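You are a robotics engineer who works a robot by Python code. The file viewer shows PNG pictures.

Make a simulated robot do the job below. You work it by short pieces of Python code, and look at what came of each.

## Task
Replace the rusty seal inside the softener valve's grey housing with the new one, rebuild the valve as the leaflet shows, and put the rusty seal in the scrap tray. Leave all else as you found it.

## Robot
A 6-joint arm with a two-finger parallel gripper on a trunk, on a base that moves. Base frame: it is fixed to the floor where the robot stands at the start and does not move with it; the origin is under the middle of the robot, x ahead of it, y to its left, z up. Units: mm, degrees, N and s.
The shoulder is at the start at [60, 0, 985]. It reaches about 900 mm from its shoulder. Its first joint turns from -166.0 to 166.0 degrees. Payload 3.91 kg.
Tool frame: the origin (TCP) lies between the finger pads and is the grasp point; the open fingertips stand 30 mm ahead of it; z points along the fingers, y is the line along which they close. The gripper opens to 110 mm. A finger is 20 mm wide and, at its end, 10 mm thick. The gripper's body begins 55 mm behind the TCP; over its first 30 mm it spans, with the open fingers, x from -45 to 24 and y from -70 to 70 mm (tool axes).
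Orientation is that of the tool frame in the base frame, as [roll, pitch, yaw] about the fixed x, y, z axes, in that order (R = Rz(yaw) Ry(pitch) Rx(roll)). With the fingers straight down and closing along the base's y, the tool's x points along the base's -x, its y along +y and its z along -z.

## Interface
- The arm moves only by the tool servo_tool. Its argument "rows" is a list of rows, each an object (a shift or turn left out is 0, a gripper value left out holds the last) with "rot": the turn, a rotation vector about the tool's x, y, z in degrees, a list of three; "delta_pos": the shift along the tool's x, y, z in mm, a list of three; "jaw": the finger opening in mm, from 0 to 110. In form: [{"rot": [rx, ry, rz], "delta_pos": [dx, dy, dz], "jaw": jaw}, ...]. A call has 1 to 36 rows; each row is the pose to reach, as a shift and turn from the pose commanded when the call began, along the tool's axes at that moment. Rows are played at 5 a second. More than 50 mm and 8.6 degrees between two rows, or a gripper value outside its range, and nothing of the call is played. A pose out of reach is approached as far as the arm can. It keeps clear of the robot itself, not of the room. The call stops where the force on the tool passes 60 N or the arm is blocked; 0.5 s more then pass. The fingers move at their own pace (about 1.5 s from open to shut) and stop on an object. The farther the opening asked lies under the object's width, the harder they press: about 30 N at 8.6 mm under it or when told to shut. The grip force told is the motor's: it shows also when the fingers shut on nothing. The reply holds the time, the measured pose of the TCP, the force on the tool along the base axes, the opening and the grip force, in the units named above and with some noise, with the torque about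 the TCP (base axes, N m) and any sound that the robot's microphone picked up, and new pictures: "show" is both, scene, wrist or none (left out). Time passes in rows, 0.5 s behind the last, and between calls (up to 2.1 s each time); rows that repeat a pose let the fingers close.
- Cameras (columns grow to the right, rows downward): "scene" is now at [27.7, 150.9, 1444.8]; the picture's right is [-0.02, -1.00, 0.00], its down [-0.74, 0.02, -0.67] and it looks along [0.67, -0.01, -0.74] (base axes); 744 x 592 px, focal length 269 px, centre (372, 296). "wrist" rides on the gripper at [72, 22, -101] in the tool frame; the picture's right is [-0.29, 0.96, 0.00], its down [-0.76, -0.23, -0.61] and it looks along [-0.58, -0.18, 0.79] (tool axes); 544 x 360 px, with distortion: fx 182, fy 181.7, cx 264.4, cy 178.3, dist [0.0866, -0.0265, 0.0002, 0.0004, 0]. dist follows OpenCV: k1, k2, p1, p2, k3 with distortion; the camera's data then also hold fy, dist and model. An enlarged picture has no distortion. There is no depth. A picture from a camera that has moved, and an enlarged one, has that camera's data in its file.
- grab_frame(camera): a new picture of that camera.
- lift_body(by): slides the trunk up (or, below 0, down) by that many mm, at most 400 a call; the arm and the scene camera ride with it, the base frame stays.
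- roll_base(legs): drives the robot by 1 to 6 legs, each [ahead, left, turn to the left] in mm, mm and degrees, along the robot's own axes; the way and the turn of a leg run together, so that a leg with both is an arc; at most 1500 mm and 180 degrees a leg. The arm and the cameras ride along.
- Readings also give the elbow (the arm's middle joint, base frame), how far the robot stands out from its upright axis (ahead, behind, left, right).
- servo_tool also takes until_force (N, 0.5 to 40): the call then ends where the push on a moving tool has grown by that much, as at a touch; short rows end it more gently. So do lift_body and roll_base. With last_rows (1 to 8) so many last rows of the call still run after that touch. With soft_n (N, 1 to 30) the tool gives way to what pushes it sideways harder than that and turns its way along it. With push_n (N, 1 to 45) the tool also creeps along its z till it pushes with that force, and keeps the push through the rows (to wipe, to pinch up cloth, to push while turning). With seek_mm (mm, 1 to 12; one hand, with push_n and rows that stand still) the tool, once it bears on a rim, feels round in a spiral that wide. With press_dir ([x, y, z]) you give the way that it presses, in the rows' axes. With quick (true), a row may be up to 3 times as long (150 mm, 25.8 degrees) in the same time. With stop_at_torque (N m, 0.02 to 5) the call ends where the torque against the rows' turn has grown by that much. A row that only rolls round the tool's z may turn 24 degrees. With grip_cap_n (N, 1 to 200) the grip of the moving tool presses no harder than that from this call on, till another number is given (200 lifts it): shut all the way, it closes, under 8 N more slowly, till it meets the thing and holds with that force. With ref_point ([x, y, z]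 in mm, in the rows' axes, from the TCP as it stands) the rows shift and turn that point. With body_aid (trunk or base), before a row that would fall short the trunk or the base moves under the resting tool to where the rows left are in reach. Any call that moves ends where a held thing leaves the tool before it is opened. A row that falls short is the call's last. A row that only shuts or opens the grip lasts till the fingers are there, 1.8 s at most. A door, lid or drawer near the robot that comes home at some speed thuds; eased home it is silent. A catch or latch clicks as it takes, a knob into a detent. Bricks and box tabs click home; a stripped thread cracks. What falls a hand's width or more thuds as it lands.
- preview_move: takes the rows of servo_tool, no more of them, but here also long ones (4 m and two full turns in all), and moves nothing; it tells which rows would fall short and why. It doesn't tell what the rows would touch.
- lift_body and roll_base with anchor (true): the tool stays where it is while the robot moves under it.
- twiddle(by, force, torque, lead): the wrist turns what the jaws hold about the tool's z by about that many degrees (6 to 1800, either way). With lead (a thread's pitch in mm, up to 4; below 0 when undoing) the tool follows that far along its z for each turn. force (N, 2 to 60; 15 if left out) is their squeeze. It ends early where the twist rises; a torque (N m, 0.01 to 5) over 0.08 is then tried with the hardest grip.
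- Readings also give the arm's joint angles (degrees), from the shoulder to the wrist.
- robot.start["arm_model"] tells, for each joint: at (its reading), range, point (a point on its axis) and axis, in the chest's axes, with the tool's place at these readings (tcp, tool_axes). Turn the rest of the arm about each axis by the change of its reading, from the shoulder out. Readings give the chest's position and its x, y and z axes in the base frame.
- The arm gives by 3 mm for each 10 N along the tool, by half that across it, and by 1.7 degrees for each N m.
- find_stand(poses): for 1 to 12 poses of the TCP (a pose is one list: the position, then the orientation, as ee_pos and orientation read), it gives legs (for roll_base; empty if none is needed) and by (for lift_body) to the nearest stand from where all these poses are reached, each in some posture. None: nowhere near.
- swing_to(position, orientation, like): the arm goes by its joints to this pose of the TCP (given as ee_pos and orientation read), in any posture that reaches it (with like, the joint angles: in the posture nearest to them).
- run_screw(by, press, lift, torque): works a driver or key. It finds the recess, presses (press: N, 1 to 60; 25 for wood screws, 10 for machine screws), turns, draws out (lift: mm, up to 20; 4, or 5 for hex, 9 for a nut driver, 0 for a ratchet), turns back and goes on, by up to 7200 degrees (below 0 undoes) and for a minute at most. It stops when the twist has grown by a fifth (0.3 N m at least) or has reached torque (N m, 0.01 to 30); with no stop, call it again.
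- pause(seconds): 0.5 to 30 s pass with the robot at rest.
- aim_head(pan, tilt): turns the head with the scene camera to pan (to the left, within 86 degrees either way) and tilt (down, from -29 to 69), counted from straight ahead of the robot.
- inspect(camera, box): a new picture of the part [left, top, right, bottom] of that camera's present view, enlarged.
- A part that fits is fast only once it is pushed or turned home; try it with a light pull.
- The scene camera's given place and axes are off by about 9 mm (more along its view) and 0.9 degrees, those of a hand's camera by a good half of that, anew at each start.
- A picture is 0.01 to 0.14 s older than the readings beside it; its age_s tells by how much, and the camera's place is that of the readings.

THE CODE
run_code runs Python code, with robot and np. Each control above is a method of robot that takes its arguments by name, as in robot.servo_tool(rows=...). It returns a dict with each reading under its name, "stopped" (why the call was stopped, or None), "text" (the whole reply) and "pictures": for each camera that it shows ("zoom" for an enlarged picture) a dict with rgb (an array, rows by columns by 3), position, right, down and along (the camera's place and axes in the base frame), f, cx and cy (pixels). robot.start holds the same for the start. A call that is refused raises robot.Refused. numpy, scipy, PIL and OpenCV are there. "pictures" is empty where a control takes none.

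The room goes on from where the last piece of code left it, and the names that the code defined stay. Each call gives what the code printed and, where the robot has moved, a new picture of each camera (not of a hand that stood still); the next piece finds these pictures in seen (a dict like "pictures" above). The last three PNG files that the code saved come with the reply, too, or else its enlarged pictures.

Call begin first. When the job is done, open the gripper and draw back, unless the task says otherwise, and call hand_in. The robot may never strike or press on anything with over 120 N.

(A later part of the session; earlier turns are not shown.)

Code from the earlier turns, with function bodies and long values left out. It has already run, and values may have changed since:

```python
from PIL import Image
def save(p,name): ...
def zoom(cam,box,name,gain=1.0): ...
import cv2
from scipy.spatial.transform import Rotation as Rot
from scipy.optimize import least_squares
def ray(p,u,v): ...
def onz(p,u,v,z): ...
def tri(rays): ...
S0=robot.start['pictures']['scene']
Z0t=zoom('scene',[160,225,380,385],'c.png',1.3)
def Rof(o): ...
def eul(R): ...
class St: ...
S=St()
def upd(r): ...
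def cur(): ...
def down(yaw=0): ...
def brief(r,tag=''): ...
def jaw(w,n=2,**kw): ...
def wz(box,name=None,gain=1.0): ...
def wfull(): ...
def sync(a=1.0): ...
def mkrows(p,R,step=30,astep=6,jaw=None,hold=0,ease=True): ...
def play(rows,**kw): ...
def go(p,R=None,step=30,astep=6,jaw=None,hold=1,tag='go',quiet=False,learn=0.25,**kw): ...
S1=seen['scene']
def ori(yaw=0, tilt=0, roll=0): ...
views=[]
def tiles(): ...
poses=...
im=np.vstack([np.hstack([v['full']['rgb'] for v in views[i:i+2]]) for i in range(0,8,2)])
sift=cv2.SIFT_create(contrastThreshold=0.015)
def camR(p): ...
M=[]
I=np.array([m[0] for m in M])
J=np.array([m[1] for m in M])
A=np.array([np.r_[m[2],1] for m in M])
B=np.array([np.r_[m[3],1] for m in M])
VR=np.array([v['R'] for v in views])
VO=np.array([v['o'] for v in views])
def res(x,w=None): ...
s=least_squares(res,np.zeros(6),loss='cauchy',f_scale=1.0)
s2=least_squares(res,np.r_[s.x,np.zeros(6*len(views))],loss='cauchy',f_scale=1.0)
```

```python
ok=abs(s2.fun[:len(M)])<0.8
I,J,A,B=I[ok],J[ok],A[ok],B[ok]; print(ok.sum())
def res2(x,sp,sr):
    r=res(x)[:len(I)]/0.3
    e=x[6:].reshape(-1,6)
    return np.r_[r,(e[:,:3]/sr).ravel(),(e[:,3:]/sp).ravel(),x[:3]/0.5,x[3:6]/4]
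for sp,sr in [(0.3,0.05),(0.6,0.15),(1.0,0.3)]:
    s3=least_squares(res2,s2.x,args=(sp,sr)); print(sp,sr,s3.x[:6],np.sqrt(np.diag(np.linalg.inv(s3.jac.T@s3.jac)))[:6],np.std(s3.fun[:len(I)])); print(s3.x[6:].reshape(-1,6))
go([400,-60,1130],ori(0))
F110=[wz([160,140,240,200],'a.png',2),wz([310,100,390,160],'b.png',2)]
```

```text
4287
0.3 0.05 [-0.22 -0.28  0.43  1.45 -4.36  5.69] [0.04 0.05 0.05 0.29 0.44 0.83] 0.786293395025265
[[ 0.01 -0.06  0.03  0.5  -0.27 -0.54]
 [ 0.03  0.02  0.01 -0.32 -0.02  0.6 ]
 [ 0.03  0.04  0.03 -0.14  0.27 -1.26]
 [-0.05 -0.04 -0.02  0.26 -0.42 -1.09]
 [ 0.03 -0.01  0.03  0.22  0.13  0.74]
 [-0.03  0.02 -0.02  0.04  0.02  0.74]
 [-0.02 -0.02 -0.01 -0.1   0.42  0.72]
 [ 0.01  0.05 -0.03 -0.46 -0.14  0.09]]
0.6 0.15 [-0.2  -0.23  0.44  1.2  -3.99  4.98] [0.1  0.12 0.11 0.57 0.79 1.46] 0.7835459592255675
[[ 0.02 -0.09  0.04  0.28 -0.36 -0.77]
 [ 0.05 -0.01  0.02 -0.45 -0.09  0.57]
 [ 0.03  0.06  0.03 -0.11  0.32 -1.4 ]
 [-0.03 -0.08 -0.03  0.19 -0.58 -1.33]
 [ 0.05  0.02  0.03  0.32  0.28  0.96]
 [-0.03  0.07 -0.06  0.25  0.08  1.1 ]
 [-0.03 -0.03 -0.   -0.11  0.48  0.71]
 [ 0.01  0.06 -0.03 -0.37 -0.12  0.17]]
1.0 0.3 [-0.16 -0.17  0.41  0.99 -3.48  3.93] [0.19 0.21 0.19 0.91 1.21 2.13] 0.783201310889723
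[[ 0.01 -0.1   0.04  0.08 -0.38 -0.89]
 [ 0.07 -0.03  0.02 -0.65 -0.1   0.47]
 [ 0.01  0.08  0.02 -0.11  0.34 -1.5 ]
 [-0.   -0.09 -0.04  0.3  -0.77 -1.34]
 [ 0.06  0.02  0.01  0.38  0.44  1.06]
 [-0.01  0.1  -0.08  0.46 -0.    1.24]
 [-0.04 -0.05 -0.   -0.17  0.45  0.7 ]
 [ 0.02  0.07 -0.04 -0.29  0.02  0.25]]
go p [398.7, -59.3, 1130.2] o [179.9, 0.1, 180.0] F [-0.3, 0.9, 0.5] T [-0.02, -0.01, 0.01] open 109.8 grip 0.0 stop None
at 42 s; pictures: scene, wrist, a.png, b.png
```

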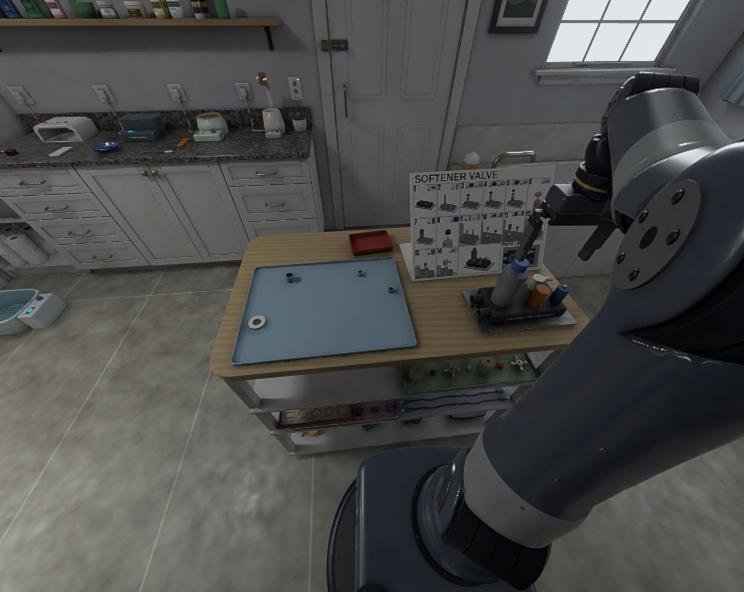

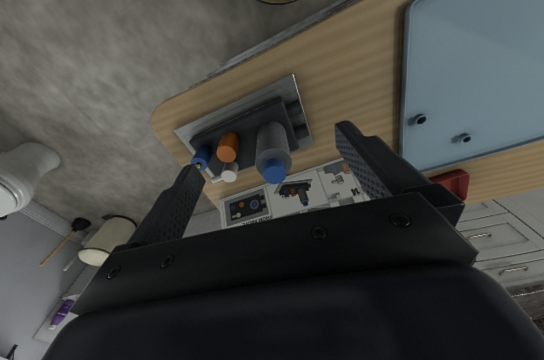

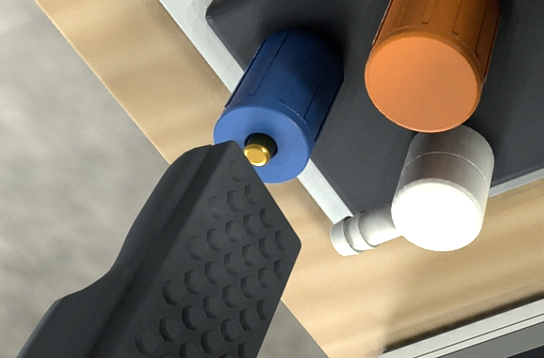

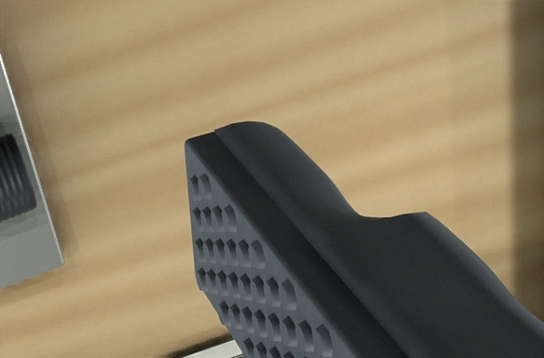

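```python
CAL=np.array([-0.21,-0.26,0.44,1.3,-4.2,5.4])
def ccam(p,cal=None):
    cal=CAL if cal is None else cal
    R=camR(p); return np.array(p['position'])+R@cal[3:6], R@Rot.from_rotvec(cal[:3],degrees=True).as_matrix()
def wray(p,u,v,cal=None):
    o,R=ccam(p,cal); d=R@np.array([(u-p['cx'])/p['f'],(v-p['cy'])/p['f'],1]); return o,d/np.linalg.norm(d)
def wproj(p,X,cal=None):
    o,R=ccam(p,cal); c=(np.array(X,float)-o)@R
    return np.stack([c[...,0]/c[...,2]*p['f']+p['cx'],c[...,1]/c[...,2]*p['f']+p['cy']],-1)
def wonz(p,u,v,z,cal=None):
    o,d=wray(p,u,v,cal); return o+d*(z-o[2])/d[2]
def tray_(p,u,v,cal=None):
    o,d=wray(p,u,v,cal); return p['tR'].T@(o-p['tp']),p['tR'].T@d
for cal in (np.zeros(6),CAL):
    for p,uv in [(F110[0],(236,141)),(F110[0],(301,244)),(F110[1],(186,140)),(F110[1],(197,286))]:
        o,d=tray_(p,*uv,cal); print(o, o+d*(30-o[2])/d[2], o+d*(np.sign(d[1])*54.9-o[1])/d[1])
jaw(40,3)
F40=[wz([215,125,315,191],'a.png',2)]
print(S.r['opening'])
jaw(0,3)
F0=[wz([215,125,315,191],'b.png',2)]
jaw(70,3)
```

```text
[  71.32   20.88 -100.39] [  7.84 -59.47  30.  ] [ 11.44 -54.9   22.59]
[  71.32   20.88 -100.39] [-11.56 -59.48  30.  ] [ -6.84 -54.9   22.57]
[  71.32   20.88 -100.39] [ 8.94 55.08 30.  ] [ 9.26 54.9  29.32]
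[  71.32   20.88 -100.39] [-11.82  55.1   30.  ] [-11.33  54.9   29.24]
[ 71.    22.14 -93.55] [ 10.94 -54.67  30.  ] [ 10.75 -54.9   30.38]
[ 71.    22.14 -93.55] [ -7.52 -54.88  30.  ] [ -7.54 -54.9   30.03]
[ 71.    22.14 -93.55] [11.02 54.08 30.  ] [ 9.48 54.9  33.18]
[ 71.    22.14 -93.55] [-8.72 53.94 30.  ] [-11.12  54.9   33.72]
jaw p [399.1, -59.1, 1129.9] o [179.9, 0.0, 180.0] F [0.5, -0.4, -0.3] T [-0.03, -0.04, 0.03] open 39.9 grip 0.1 stop None
39.9
jaw p [399.0, -58.8, 1130.3] o [179.9, 0.0, 180.0] F [-0.2, 0.2, 0.8] T [-0.02, 0.04, -0.02] open 0.0 grip 23.5 stop None
jaw p [399.1, -59.7, 1128.8] o [179.9, -0.1, 180.0] F [-0.2, -0.3, 0.4] T [0.0, -0.02, -0.01] open 69.5 grip 0.2 stop None
at 47 s; pictures: scene, wrist, a.png, b.png
```

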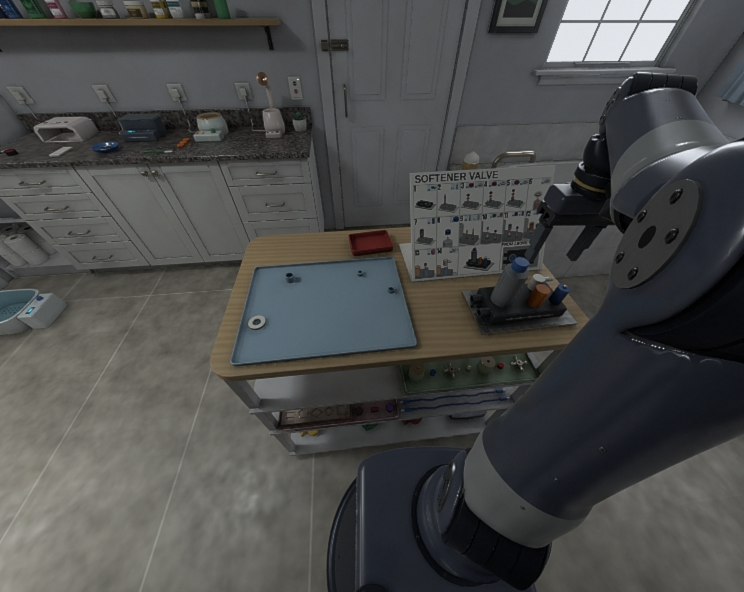

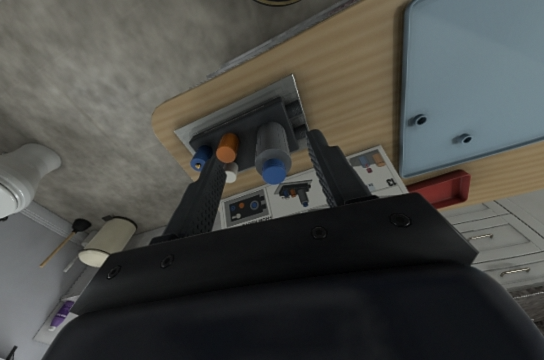

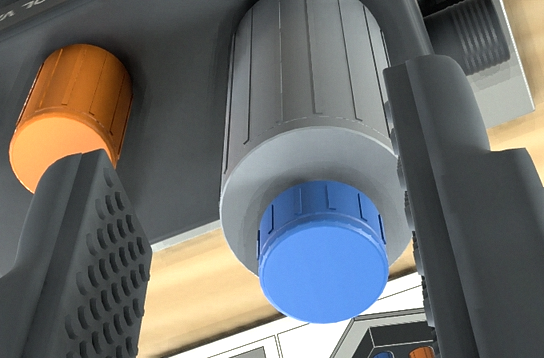

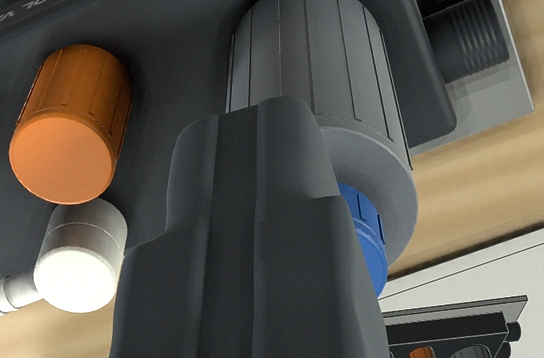

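```python
FP=[(F110[0],(236,141),(9.6,-54.9,30)),(F110[0],(301,244),(-9.6,-54.9,30)),(F110[1],(186,140),(9.6,54.9,30)),(F110[1],(197,286),(-9.6,54.9,30)),(F40[0],(104,149),(9.6,-19.95,30)),(F40[0],(151,250),(-9.6,-19.95,30)),(F40[0],(384,69),(9.6,19.95,30))]
def res3(x):
    r=[]
    for p,uv,X in FP:
        o,d=tray_(p,*uv,x[:6]); q=o+d*(30+x[-1]-o[2])/d[2]; r+=list((q-X)[:2]/0.5)
    return np.r_[res2(x[:-1],0.6,0.1),r,x[-1]/0.7]
s4=least_squares(res3,np.r_[s3.x,0]); print(s4.x[:6],s4.x[-1],s4.fun[-15:]*0.5); print(s4.x[6:-1].reshape(-1,6))
CAL=s4.x[:6].copy()
from scipy.ndimage import map_coordinates, gaussian_filter
def circ(c,r,th,N=None):
    P=np.stack([r*np.cos(th),r*np.sin(th),0*th],-1)
    if N is not None: P=P@N.T
    return np.array(c,float)+P
def edges(p,c,r,win=8,th=None,proj=None,N=None,minq=6):
    proj=proj or wproj
    if th is None: th=np.linspace(0,2*np.pi,90,endpoint=False)
    uv=proj(p,circ(c,r,th,N)); uv2=proj(p,circ(c,r,th+0.01,N)); t=uv2-uv; t/=np.linalg.norm(t,axis=1)[:,None]; n=np.c_[t[:,1],-t[:,0]]
    if 'sm' not in p: p['sm']=gaussian_filter(p['rgb'].astype(float),(0.9,0.9,0))
    s=np.arange(-win,win+.01,0.25); Q=uv[:,None]+n[:,None]*s[None,:,None]
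    H,W=p['rgb'].shape[:2]
    inb=(Q[...,0].min(1)>1)&(Q[...,0].max(1)<W-2)&(Q[...,1].min(1)>1)&(Q[...,1].max(1)<H-2)
    V=np.stack([map_coordinates(p['sm'][...,k],[Q[...,1],Q[...,0]],order=1,mode='nearest') for k in range(3)],-1)
    G=np.linalg.norm(V[:,4:]-V[:,:-4],axis=2); k=G.argmax(1); q=G.max(1)
    ok=inb&(q>minq)&(k>0)&(k<G.shape[1]-1)
    return th[ok],Q[np.arange(len(th)),k+2][ok],n[ok]
def fitc(pics,c,r,fixz=False,fixr=False,wins=(10,5,3),th=None,proj=None,N=None,minq=4):
    proj=proj or wproj
    x=np.r_[c,r].astype(float); x0=x.copy()
    for w in wins:
        E=[edges(p,x[:3],x[3],w,th,proj,N,minq) for p in pics]
        def f(y):
            o=[np.sum((proj(p,circ(y[:3],y[3],e[0],N))-e[1])*e[2],1) for p,e in zip(pics,E) if len(e[0])]
            return np.concatenate(o)
        free=[0,1]+([] if fixz else [2])+([] if fixr else [3])
        def g(z):
            y=x.copy(); y[free]=z; return f(y)
        s=least_squares(g,x[free],loss='cauchy',f_scale=max(0.7,w/4)); x[free]=s.x
    return x,(len(s.fun),round(float(np.median(abs(s.fun))),2))
def draw(p,cs,name=None,gain=1.5,proj=None,sc=2,N=None):
    proj=proj or wproj
    im=np.clip(p['rgb'].astype(float)*gain,0,255).astype(np.uint8); im=cv2.resize(im,None,fx=sc,fy=sc,interpolation=cv2.INTER_CUBIC)
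    for c in cs:
        for q in proj(p,circ(c[:3],c[3],np.linspace(0,2*np.pi,48,endpoint=False),N)):
            if abs(q).max()<5000: cv2.circle(im,(int(round((q[0]+.5)*sc-.5)),int(round((q[1]+.5)*sc-.5))),1,(0,255,0),-1)
    if name: Image.fromarray(im).save(name)
    return im
def best(v,X):
    return min(v['tiles'],key=lambda t:np.linalg.norm((wproj(t,X)-[272,180])/[272,180],ord=np.inf))
# first guess from the plain pictures
g=[(265,152),(795-544,131),(273,492-360),(836-544,469-360),(224,882-720),(860-544,857-720),(256,1191-1080),(798-544,1190-1080)]
def fray(p,u,v):
    K=np.array([[p['f'],0,p['cx']],[0,p['fy'],p['cy']],[0,0,1.]]); x,y=cv2.undistortPoints(np.array([[[u,v]]],float),K,np.array(p['dist'],float))[0,0]
    o,R=ccam(p); d=R@[x,y,1]; return o,d/np.linalg.norm(d)
X,e=tri([fray(v['full'],*uv) for v,uv in zip(views,g)]); print(X,np.round(e,1))
pics=[best(v,X) for v in views]
cap,q=fitc(pics,X,17); print(cap,q)
for p in pics: print(fitc([p],cap[:3],cap[3],fixz=True,wins=(5,3)))
hs,q=fitc(pics,cap[:3]-[0,0,28],27,wins=(12,8,4,3)); print(hs,q)
def crop(p,cs,X,h=110):
    im=draw(p,cs,sc=1); u,v=wproj(p,X).astype(int); im=np.pad(im,((h,h),(h,h),(0,0))); return cv2.resize(im[v:v+2*h,u:u+2*h],None,fx=1.4,fy=1.4)
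ims=[crop(p,[cap,hs],cap[:3]) for p in pics]
Image.fromarray(np.vstack([np.hstack(ims[:4]),np.hstack(ims[4:])])).save('a.png')
```

```text
[-0.23 -0.22  0.42  1.99 -3.28  5.31] 0.3354329782202599 [-0.08  0.16  0.51 -0.05  0.06 -0.03 -0.65 -0.15  0.05 -0.57  0.74 -0.64  0.16  0.55  0.24]
[[ 0.01 -0.08  0.03  0.12 -0.41 -0.61]
 [ 0.02 -0.    0.   -0.08 -0.49  0.71]
 [ 0.04  0.05  0.02 -0.5   0.97 -1.25]
 [-0.03 -0.07 -0.04  0.32 -0.56 -1.5 ]
 [ 0.06  0.02  0.02  0.25  0.23  0.77]
 [-0.05  0.07 -0.06  0.74  0.03  0.92]
 [-0.04 -0.03 -0.03 -0.38  0.25  0.98]
 [ 0.    0.07 -0.03 -0.46 -0.02 -0.02]]
[ 475.8   -67.71 1016.43] [1.5 0.2 0.8 2.1 1.4 0.6 1.3 2.6]
[ 475.84  -67.48 1023.57   16.77] (487, 0.78)
(array([ 476.53,  -67.73, 1023.57,   16.19]), (82, 0.3))
(array([ 476.28,  -67.25, 1023.57,   16.47]), (69, 0.34))
(array([ 476.58,  -68.98, 1023.57,   17.02]), (68, 0.54))
(array([ 476.42,  -67.09, 1023.57,   17.24]), (71, 0.5))
(array([ 476.04,  -68.35, 1023.57,   16.34]), (67, 0.28))
(array([ 476.94,  -67.24, 1023.57,   16.37]), (78, 0.34))
(array([ 475.66,  -67.25, 1023.57,   16.69]), (66, 0.39))
(array([ 477.23,  -67.62, 1023.57,   16.55]), (72, 0.35))
[475.82 -67.44 997.71  26.9 ] (438, 0.68)
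at 47 s; pictures: a.png
```

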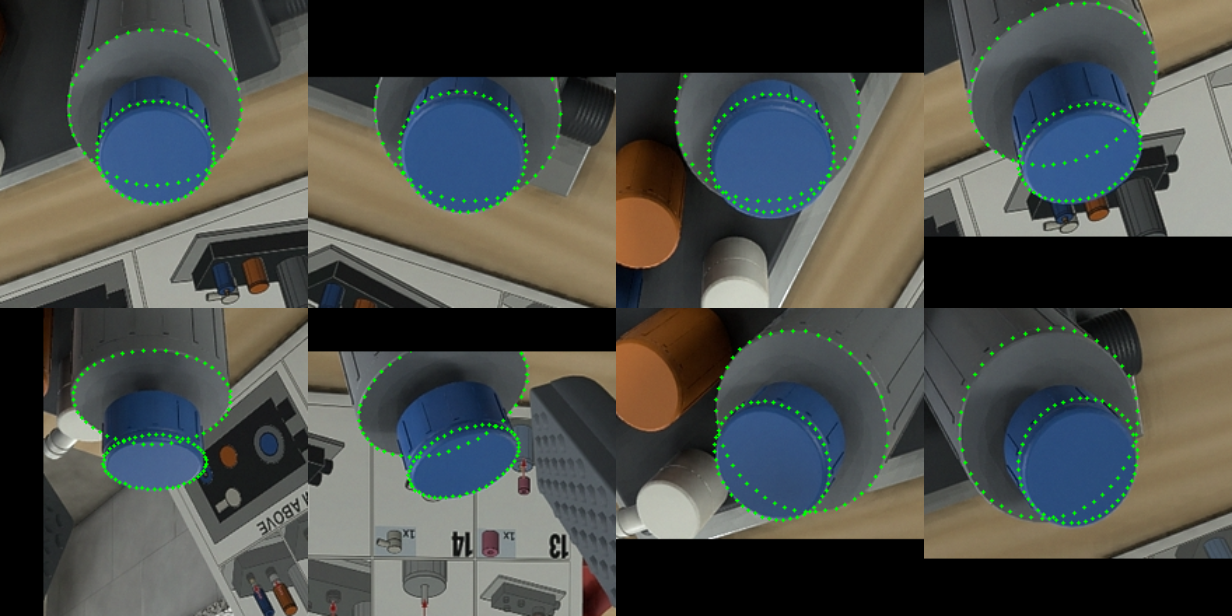

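```python
def T(lst): 
    X,e=tri([fray(views[i]['full'],u-(544 if i%2 else 0),v-360*(i//2)) for i,u,v in lst]); return X,np.round(e,1)
print('orange',*T([(0,215,135),(1,747,71),(2,240,510),(3,767,442),(5,798,799),(7,722,1172)]))
Xo=T([(0,215,135),(1,747,71),(2,240,510),(3,767,442),(5,798,799),(7,722,1172)])[0]
org,q=fitc([best(v,Xo) for v in views],Xo,17); print(org,q)
print('FR',*T([(0,160,115),(3,682,406),(4,147,851),(6,188,1147),(7,615,1133)]))
print('FL',*T([(0,290,47),(1,855,69),(2,243,390),(4,200,738),(5,903,737),(7,799,1085)]))
print('sock2',*T([(0,431,101),(3,1002,376),(6,501,1155),(7,897,1166)]))
print('sock1',*T([(0,479,123),(3,1037,401)]))
AX=np.array([476.0,-67.5])
r=go([425,-67.5,1085],ori(0,35),hold=2)
```

```text
orange [ 462.85 -146.44  944.37] [1.  1.7 2.6 0.6 1.5 2.9]
[ 463.49 -146.99  948.74   16.21] (613, 0.73)
FR [ 423.31 -259.14  858.51] [4.  1.4 4.  8.1 1.6]
FL [396.83  -5.57 861.85] [1.7 2.  2.  2.  1.8 1. ]
sock2 [550.13 213.83 861.58] [1.1 1.2 1.  1.4]
sock1 [627.19 314.67 853.87] [0.6 0.6]
go p [424.9, -67.4, 1084.1] o [179.9, 34.9, -179.9] F [0.0, 0.5, -0.2] T [0.04, 0.01, 0.01] open 69.5 grip 0.0 stop None
at 49 s; pictures: scene, wrist
```

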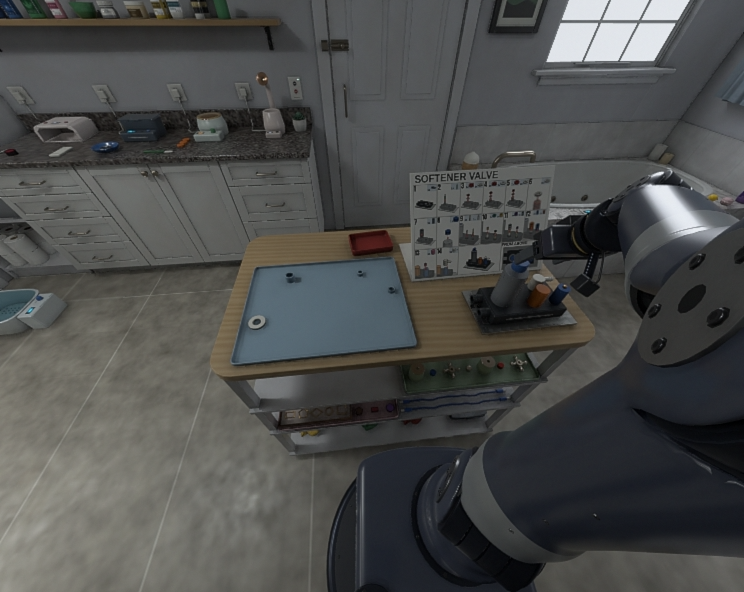

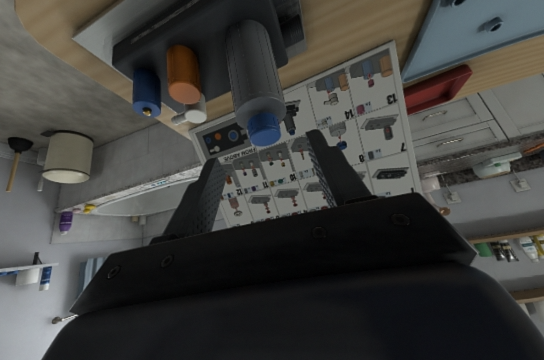

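```python
upd(robot.pause(seconds=0.5))
p=wz([150,10,370,156]); 
draw(p,[[*AX,1024,16.7],[*AX,1006,16.7],[*AX,998,27],[*AX,892,27]],'a.png',1.8)
p2=wz([225,85,315,150]); draw(p2,[[*AX,1024,16.7],[*AX,1006,16.7],[*AX,998,27]],'b.png',1.8)
th=np.linspace(np.pi*0.65,np.pi*1.35,40)
print(fitc([p],[*AX,892],27,fixr=True,th=th))
```

```text
(array([475.52, -65.9 , 899.23,  27.  ]), (27, 0.16))
at 50 s; pictures: scene, wrist, a.png, b.png
```

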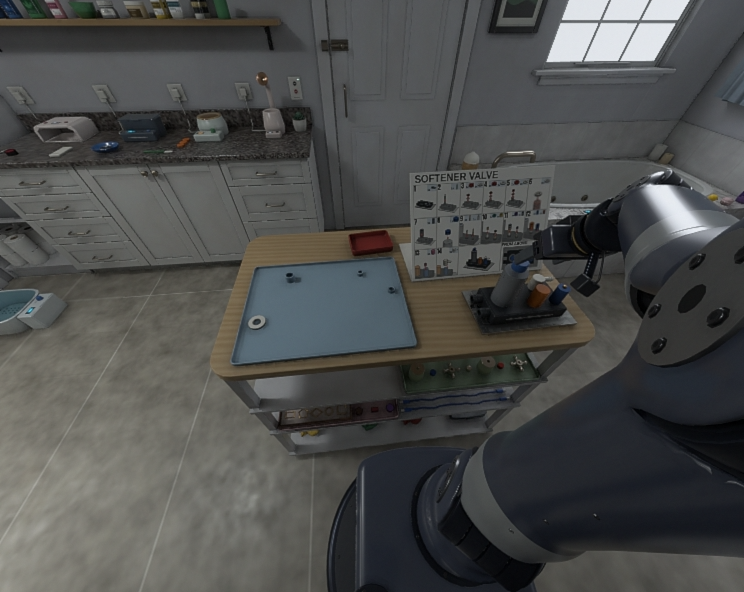

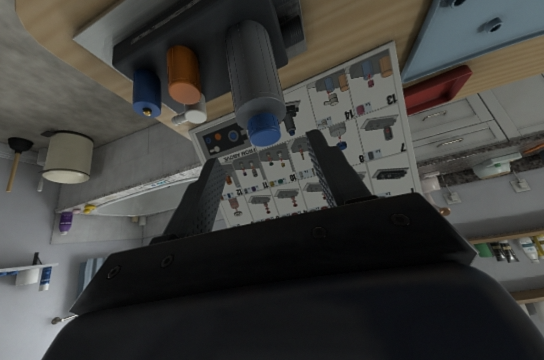

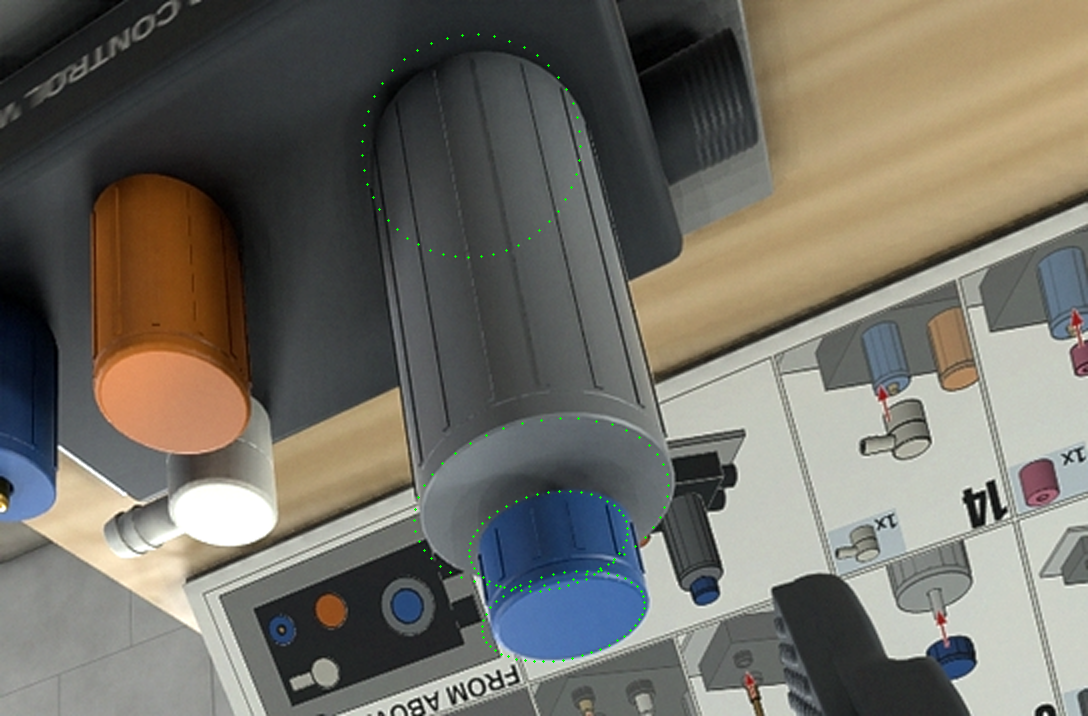

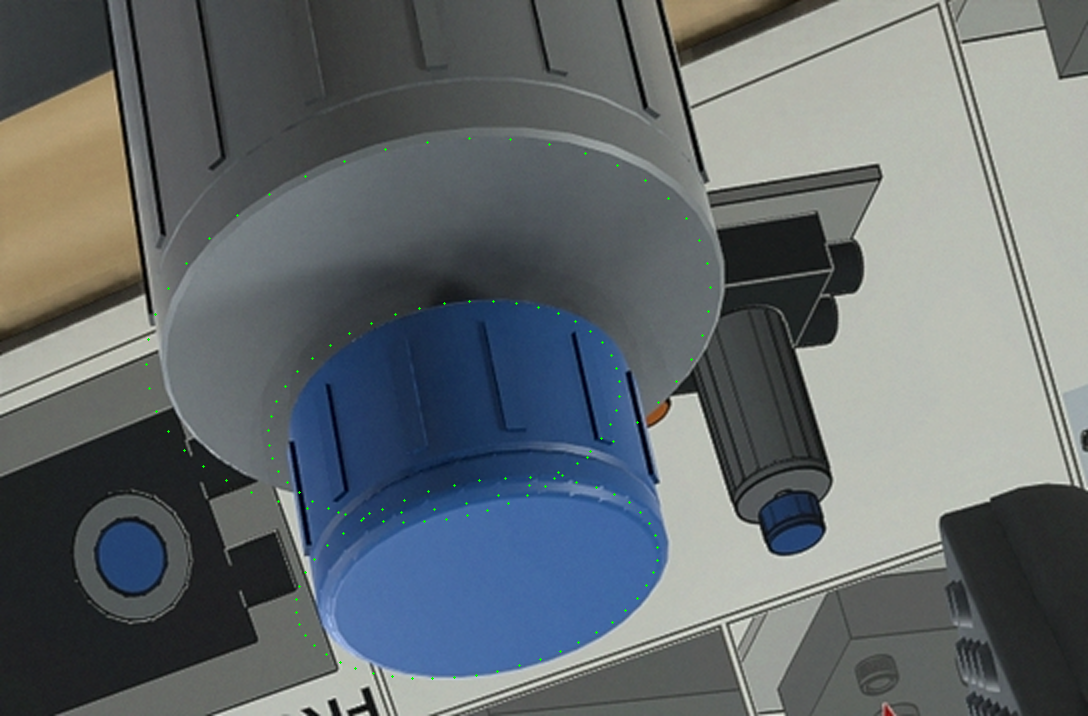

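```python
go([420,-40,1120],ori(0))
go([420,300,1100],ori(20),step=40)
tv=[]
for p,R in [([440,555,960],ori(45)),([400,540,950],ori(0)),([470,530,950],ori(90))]:
    r=go(p,R,hold=2)
    upd(robot.pause(seconds=0.5))
    f=wfull()
    K=np.array([[f['f'],0,f['cx']],[0,f['fy'],f['cy']],[0,0,1.]])
    tv.append(dict(full=f,tiles=tiles()))
Image.fromarray(np.vstack([v['full']['rgb'] for v in tv])).save('a.png')
print(S.r['text'])
```

```text
go p [420.8, -39.6, 1120.8] o [180.0, -0.1, 179.9] F [-0.3, -0.3, 0.0] T [-0.01, 0.0, -0.02] open 69.5 grip 0.0 stop None
go p [419.9, 301.0, 1100.3] o [179.8, 0.0, -159.9] F [0.0, 0.2, -0.9] T [0.0, -0.03, -0.01] open 69.5 grip 0.1 stop None
go p [439.9, 555.7, 957.8] o [-179.8, -0.1, -135.0] F [-0.8, 0.2, -0.4] T [-0.03, 0.0, 0.01] open 69.5 grip 0.0 stop None
go p [399.5, 539.1, 949.6] o [-179.8, -0.1, 180.0] F [0.2, -0.9, 0.5] T [0.02, 0.0, 0.01] open 69.5 grip 0.0 stop None
go p [470.4, 530.1, 949.6] o [179.7, -0.2, -90.2] F [0.1, -0.3, -0.8] T [0.01, -0.01, -0.05] open 69.5 grip 0.0 stop None
time: 65.7
ee_pos: [470.3, 530.1, 949.7]
orientation: [179.8, -0.2, -90.2]
wrist_force: [0.5, -0.1, -0.4]
mean force: [-0.38, 0.17, 0.03]
wrist_torque: [0.0, -0.01, -0.02]
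opening: 69.5
grip_force: 0.0
joint angles: [-42.6, 50.1, 0.0, 49.6, 0.0, 80.5, -47.1]
elbow: [231.4, 308.4, 1243.9]
trunk travel left (down, up): [-425.0, 165.0]
robot x, y, heading: [-23.6, 132.6, -0.0]
stands out: [548.0, 296.0, 453.0, 296.0]
chest position: [-19.2, 132.8, 984.4]
chest axes: [[1.0, 0.0019, -0.0008], [-0.0019, 1.0, -0.0014], [0.0008, 0.0014, 1.0]]
head pan, tilt: [-1.3, 47.8]
at 66 s; pictures: scene, wrist, a.png
```

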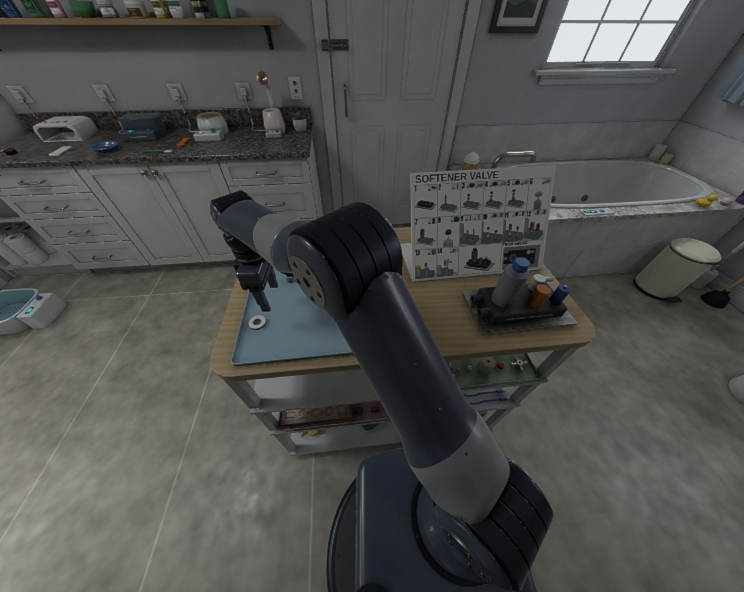

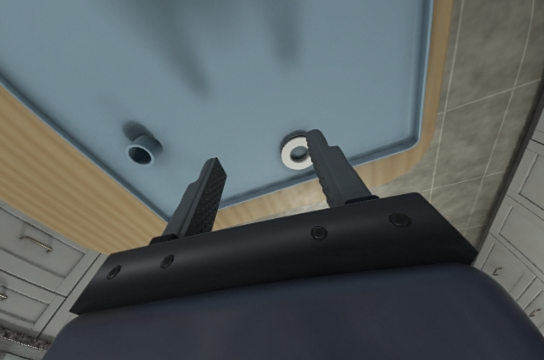

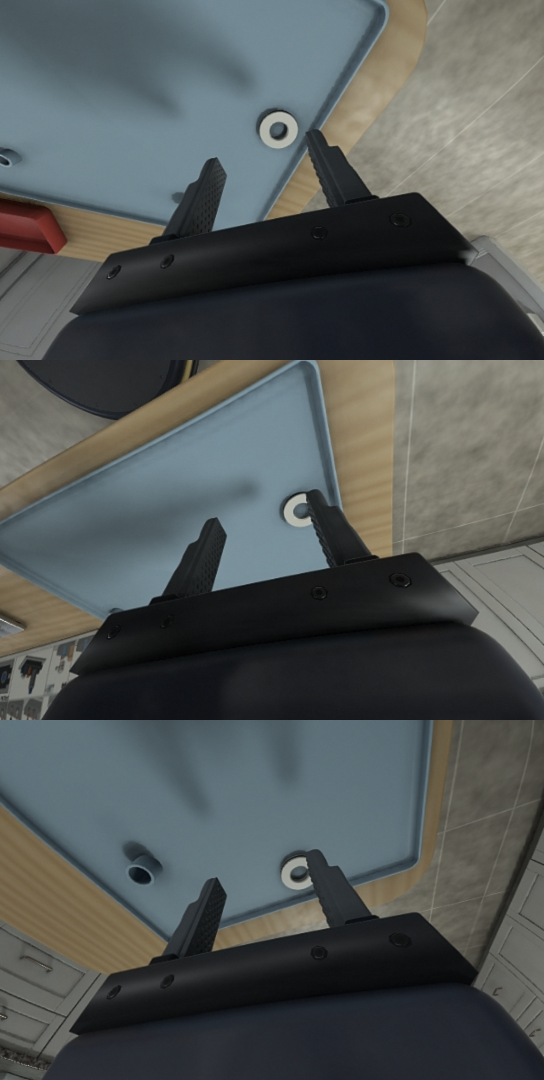

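```python
X,e=tri([fray(tv[0]['full'],278,130),fray(tv[1]['full'],301,511-360),fray(tv[2]['full'],299,873-720)]); print(X,e)
def look(X,half=45,name=None,gain=1.0):
    # enlarged wrist picture round the point X
    f=wfull(); o,R=ccam(f); c=(np.array(X,float)-o)@R
    K=np.array([[f['f'],0,f['cx']],[0,f['fy'],f['cy']],[0,0,1.]])
    u,v=cv2.projectPoints(c[None],np.zeros(3),np.zeros(3),K,np.array(f['dist'],float))[0][0,0]
    hv=half*360/544; u=np.clip(u,half,544-half); v=np.clip(v,hv,360-hv)
    return wz([int(u-half),int(v-hv),int(u+half),int(v+hv)],name,gain)
go([X[0],X[1]-35,925],ori(90,25),hold=2); upd(robot.pause(seconds=0.5))
pa=look(X,46,'a.png',1.3)
go([X[0],X[1]-5,925],ori(90,0),hold=2); upd(robot.pause(seconds=0.5))
pb=look(X,46,'b.png',1.3)
pics=[pa,pb,best(tv[0],X)]
so,q=fitc(pics,X,21,wins=(20,10,5,3)); print(so,q)
si,q=fitc(pics,so[:3],10,wins=(14,8,4,3),fixz=True); print(si,q)
Image.fromarray(np.vstack([draw(p,[so,si],gain=1.2) for p in pics[:2]])).save('c.png')
```

```text
[439.05 571.73 859.85] [1.2225223551503324, 0.818634336317681, 0.5078946844529081]
go p [438.0, 535.1, 924.2] o [-179.8, 25.0, -90.0] F [-0.4, -0.4, 0.0] T [-0.01, 0.02, -0.05] open 69.5 grip 0.0 stop None
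go p [438.2, 567.4, 924.6] o [-179.8, 0.0, -90.1] F [-0.3, 0.8, -0.5] T [-0.01, 0.02, 0.0] open 69.5 grip 0.0 stop None
[438.95 573.39 859.31  21.34] (172, 0.35)
[438.88 573.15 859.31  10.43] (198, 0.26)
at 71 s; pictures: scene, wrist, a.png, b.png, c.png
```

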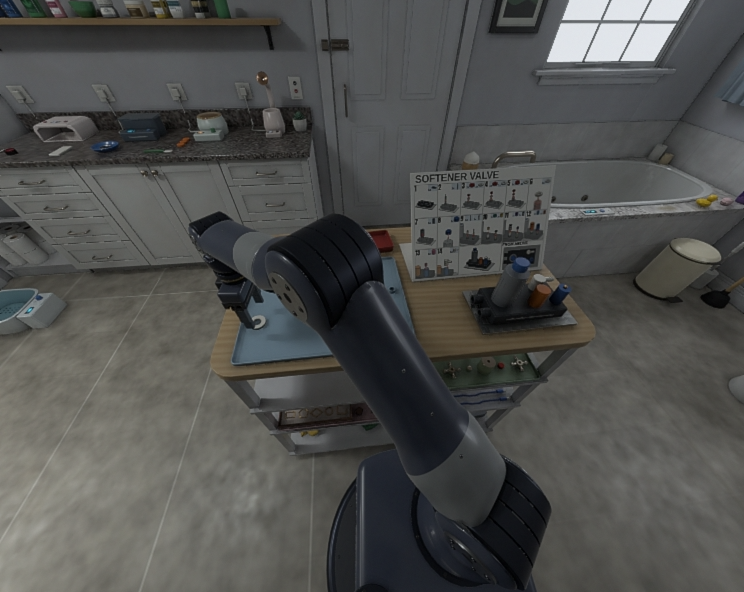

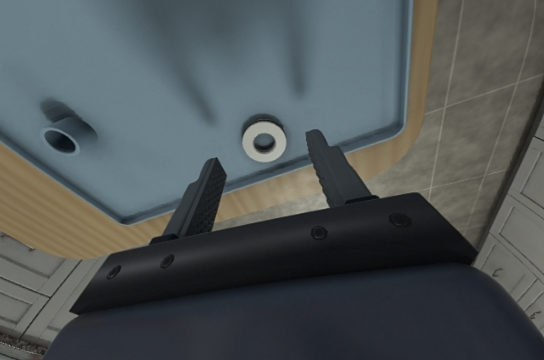

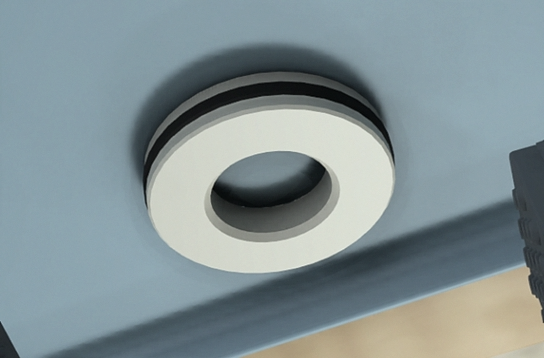

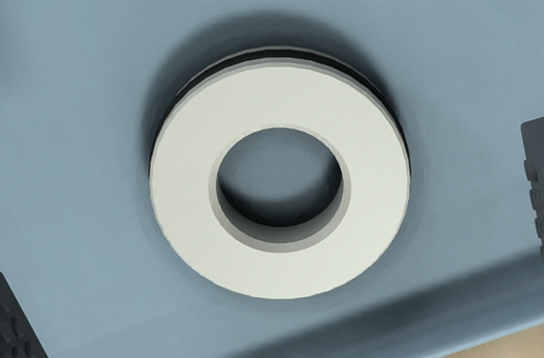

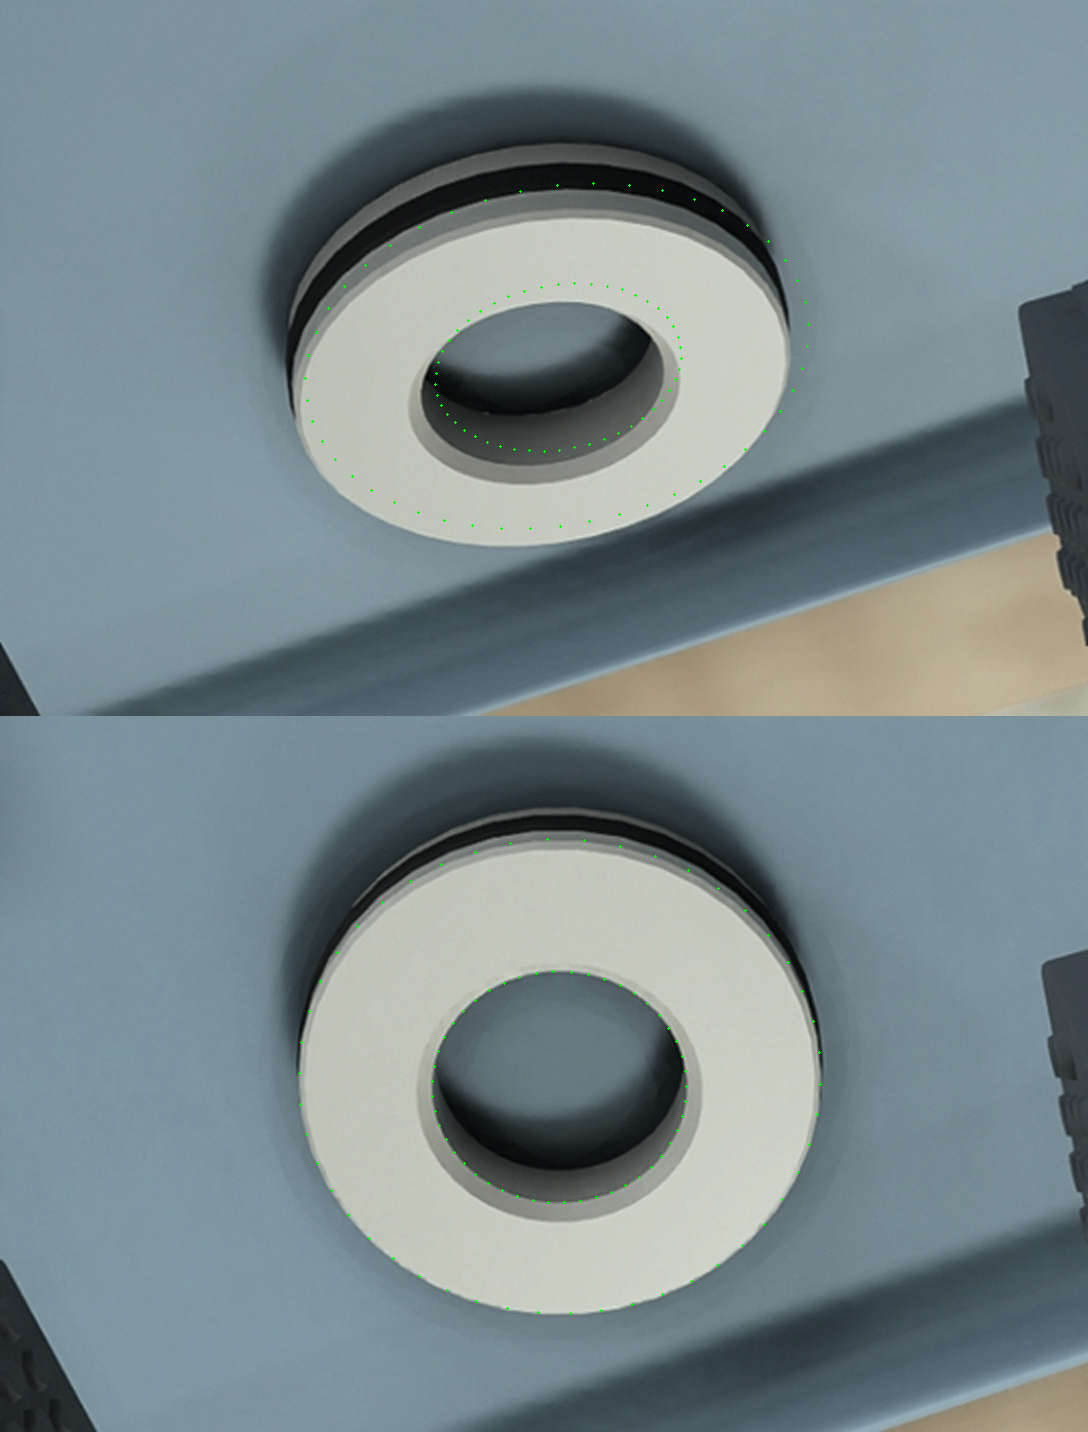

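```python
NEW=so.copy()
go([440,420,930],ori(0),jaw=40)
go([440,420,895],hold=2)
def touch(dz,f=3,step=1.0,jaw=None,tag='touch',**kw):
    # straight along base z
    n=int(np.ceil(abs(dz)/step)); d=S.cR.T@np.array([0,0,dz])
    rows=[{'delta_pos':(d*(i+1)/n).tolist()} for i in range(n)]
    assert n<=36
    r=play(rows,until_force=f,**kw); brief(r,tag); return r
r=touch(-22); print(r['text'])
brief(upd(robot.pause(seconds=0.5)))
go([440,420,930])
```

```text
go p [440.4, 420.1, 930.6] o [-180.0, -0.2, -179.8] F [-0.2, 0.0, 1.1] T [0.0, -0.01, 0.02] open 40.6 grip 0.1 stop None
go p [440.2, 420.4, 894.9] o [-179.9, -0.2, -179.7] F [0.0, 1.4, 1.1] T [-0.03, 0.01, 0.0] open 40.6 grip 0.1 stop None
touch p [439.9, 419.4, 884.2] o [-179.9, -0.2, -179.7] F [0.0, 0.2, -0.4] T [-0.03, 0.0, -0.03] open 40.6 grip 0.0 stop stopped in row 12: the force on the tool changed by as much as was asked; the commanded pose now lies on the row's line, as far along as the tool got
time: 78.1
ee_pos: [439.9, 419.4, 884.2]
orientation: [-179.9, -0.2, -179.7]
wrist_force: [0.0, 0.2, -0.4]
wrist_torque: [-0.03, 0.0, -0.03]
opening: 40.6
grip_force: 0.0
joint angles: [-35.6, 40.7, 0.0, 78.5, 0.1, 60.9, 35.4]
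elbow: [216.7, 255.6, 1280.7]
joints allow a turn about the tool's z of: [130.0, -200.0]
trunk travel left (down, up): [-425.0, 165.0]
robot x, y, heading: [-23.6, 132.6, -0.0]
stands out: [518.0, 296.0, 344.0, 296.0]
chest position: [-19.3, 132.5, 984.4]
chest axes: [[1.0, 0.0019, -0.0007], [-0.0019, 1.0, -0.0011], [0.0007, 0.0011, 1.0]]
head pan, tilt: [-1.3, 47.8]
stopped in row 12: the force on the tool changed by as much as was asked; the commanded pose now lies on the row's line, as far along as the tool got
 p [439.9, 419.5, 884.3] o [-179.9, -0.2, -179.7] F [-0.2, -0.7, 0.5] T [0.05, 0.01, -0.01] open 40.6 grip 0.0 stop None
go p [440.8, 420.6, 929.5] o [-179.9, -0.2, -179.7] F [-0.1, -0.3, 0.2] T [0.01, -0.01, -0.01] open 40.6 grip 0.1 stop None
at 80 s; pictures: scene, wrist
```

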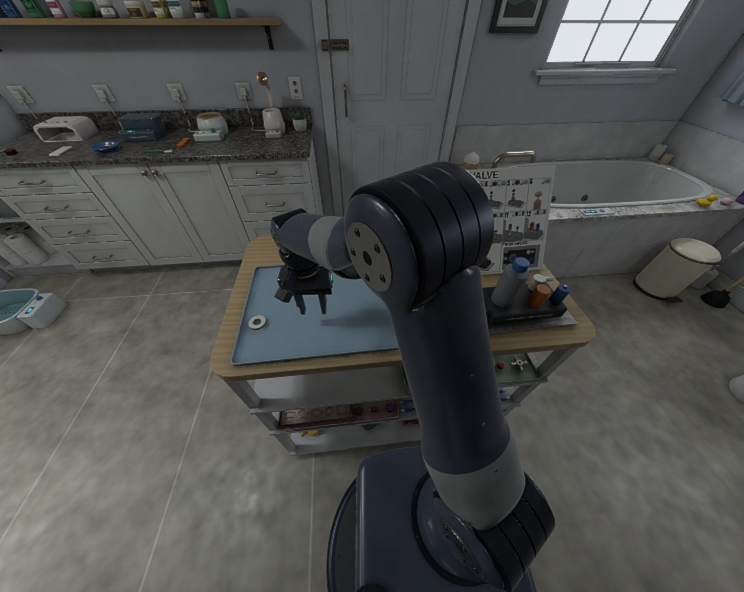

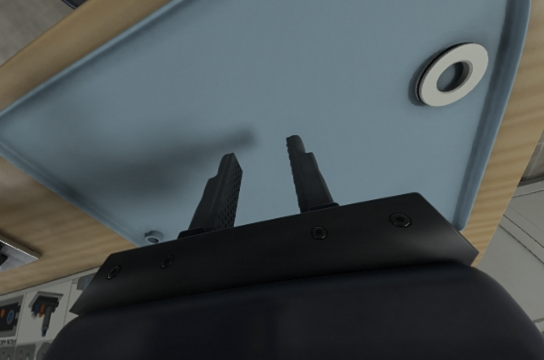

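```python
FLOOR=854.0
go([440,380,1100],ori(0),step=40)
go([476,-67.5,1100],ori(0),step=40,jaw=56)
go([476,-67.5,1065],hold=2); upd(robot.pause(seconds=0.5))
def intool(c,p): return p['tR'].T@(np.array(c[:3])-p['tp'])
p=look([*AX,1020],60)
c,q=fitc([p],[*AX,1024],16.6,fixz=True); print(c,q,intool(c,p))
c2,q=fitc([p],[*AX,998],27,fixz=True); print(c2,q,intool(c2,p))
draw(p,[c,c2],'a.png');
```

```text
go p [439.1, 378.9, 1099.4] o [-180.0, 0.2, 179.8] F [0.3, 0.5, 0.5] T [0.0, 0.01, -0.03] open 40.6 grip 0.1 stop None
go p [474.2, -66.8, 1099.2] o [-180.0, 0.2, 179.8] F [0.3, 0.9, -0.4] T [-0.01, -0.02, 0.0] open 55.4 grip 0.0 stop None
go p [474.4, -67.4, 1064.3] o [-180.0, 0.2, 179.8] F [0.6, 0.7, -0.3] T [0.0, -0.02, 0.0] open 55.4 grip 0.0 stop None
[ 474.9   -68.02 1024.     15.98] (81, 0.33) [-0.66 -0.72 40.  ]
[474.51 -68.09 998.    26.69] (54, 0.43) [-0.19 -0.79 66.  ]
at 87 s; pictures: scene, wrist, a.png
```

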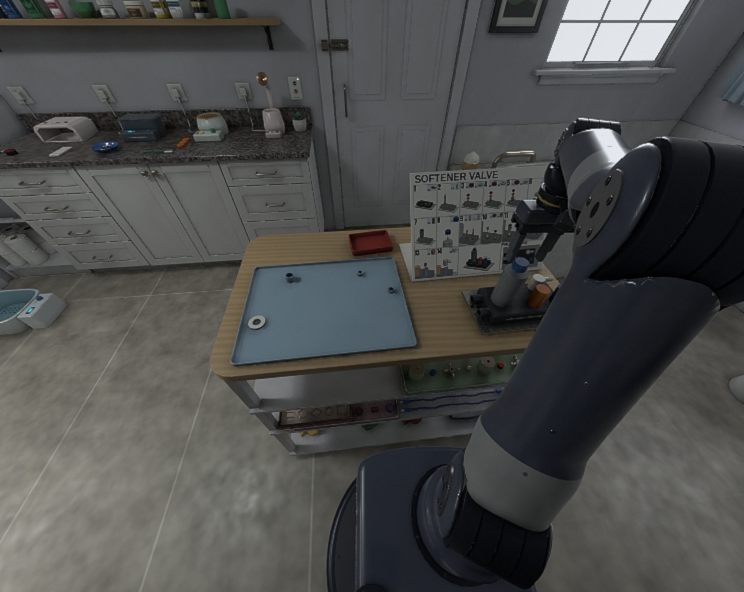

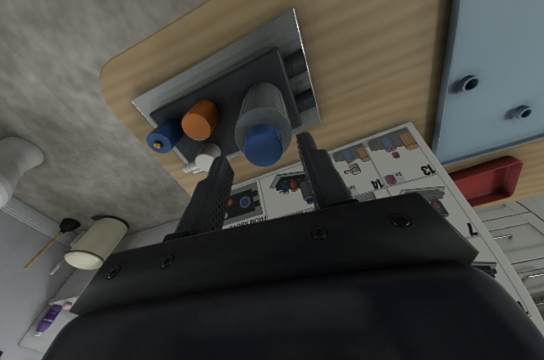

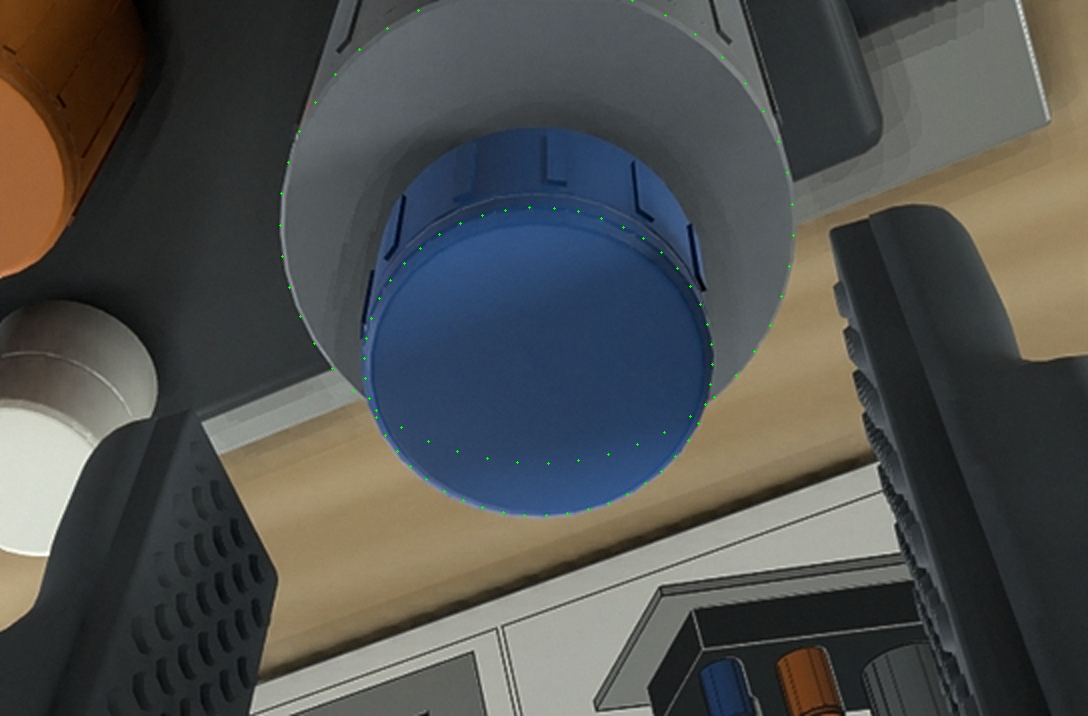

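```python
def rel(d,**kw):
    kw.setdefault('learn',0); return go(S.cp+np.array(d,float),**kw)
rel([0.4,-0.7,1039-cur()[0][2]],step=10,hold=2,until_force=6); upd(robot.pause(seconds=0.5))
p=look([*AX,1020],66)
c,q=fitc([p],[*AX,1024],16.0,fixz=True); print(c,q,intool(c,p))
c2,q=fitc([p],[*AX,998],27,fixz=True); print(c2,q,intool(c2,p))
draw(p,[c,c2],'a.png');
r=jaw(0,4,grip_cap_n=20); print(r['text'])
brief(upd(robot.pause(seconds=0.5)))
p=look([*AX,1020],66); CAPG=p
c,q=fitc([p],[*AX,1024],16.0,fixz=True); print(c,q,intool(c,p))
draw(p,[c],'b.png');
```

```text
go p [476.1, -67.6, 1039.3] o [-180.0, 0.2, 179.8] F [0.8, 0.2, 0.0] T [0.02, -0.03, 0.01] open 55.4 grip 0.0 stop None
[ 476.35  -67.64 1024.     16.69] (71, 0.96) [-0.2  -0.04 15.4 ]
[476.17 -67.67 998.    26.88] (35, 0.34) [ 0.07 -0.07 41.4 ]
jaw p [476.3, -67.5, 1039.4] o [-180.0, 0.1, 179.9] F [0.5, 0.2, -0.4] T [-0.04, 0.02, -0.05] open 32.1 grip 17.5 stop None
time: 90.8
ee_pos: [476.3, -67.5, 1039.4]
orientation: [-180.0, 0.1, 179.9]
wrist_force: [0.5, 0.2, -0.4]
mean force: [0.15, 0.01, 0.16]
wrist_torque: [-0.04, 0.02, -0.05]
opening: 32.1
grip_force: 17.5
joint angles: [24.7, 28.9, 0.0, 68.7, 0.0, 82.4, -24.5]
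elbow: [175.0, 66.1, 1316.9]
joints allow a turn about the tool's z of: [190.0, -140.0]
trunk travel left (down, up): [-425.0, 165.0]
robot x, y, heading: [-23.6, 132.6, -0.0]
stands out: [547.0, 296.0, 296.0, 296.0]
chest position: [-20.0, 131.4, 985.3]
chest axes: [[1.0, 0.0019, -0.0007], [-0.0019, 1.0, 0.0], [0.0007, 0.0, 1.0]]
head pan, tilt: [-1.3, 47.8]
 p [476.3, -67.5, 1039.4] o [-180.0, 0.1, 179.9] F [0.4, -0.5, 0.2] T [0.03, 0.0, 0.02] open 32.1 grip 17.0 stop None
[ 476.81  -67.66 1024.     16.1 ] (57, 1.17) [-0.48 -0.16 15.4 ]
at 91 s; pictures: scene, wrist, a.png, b.png
```

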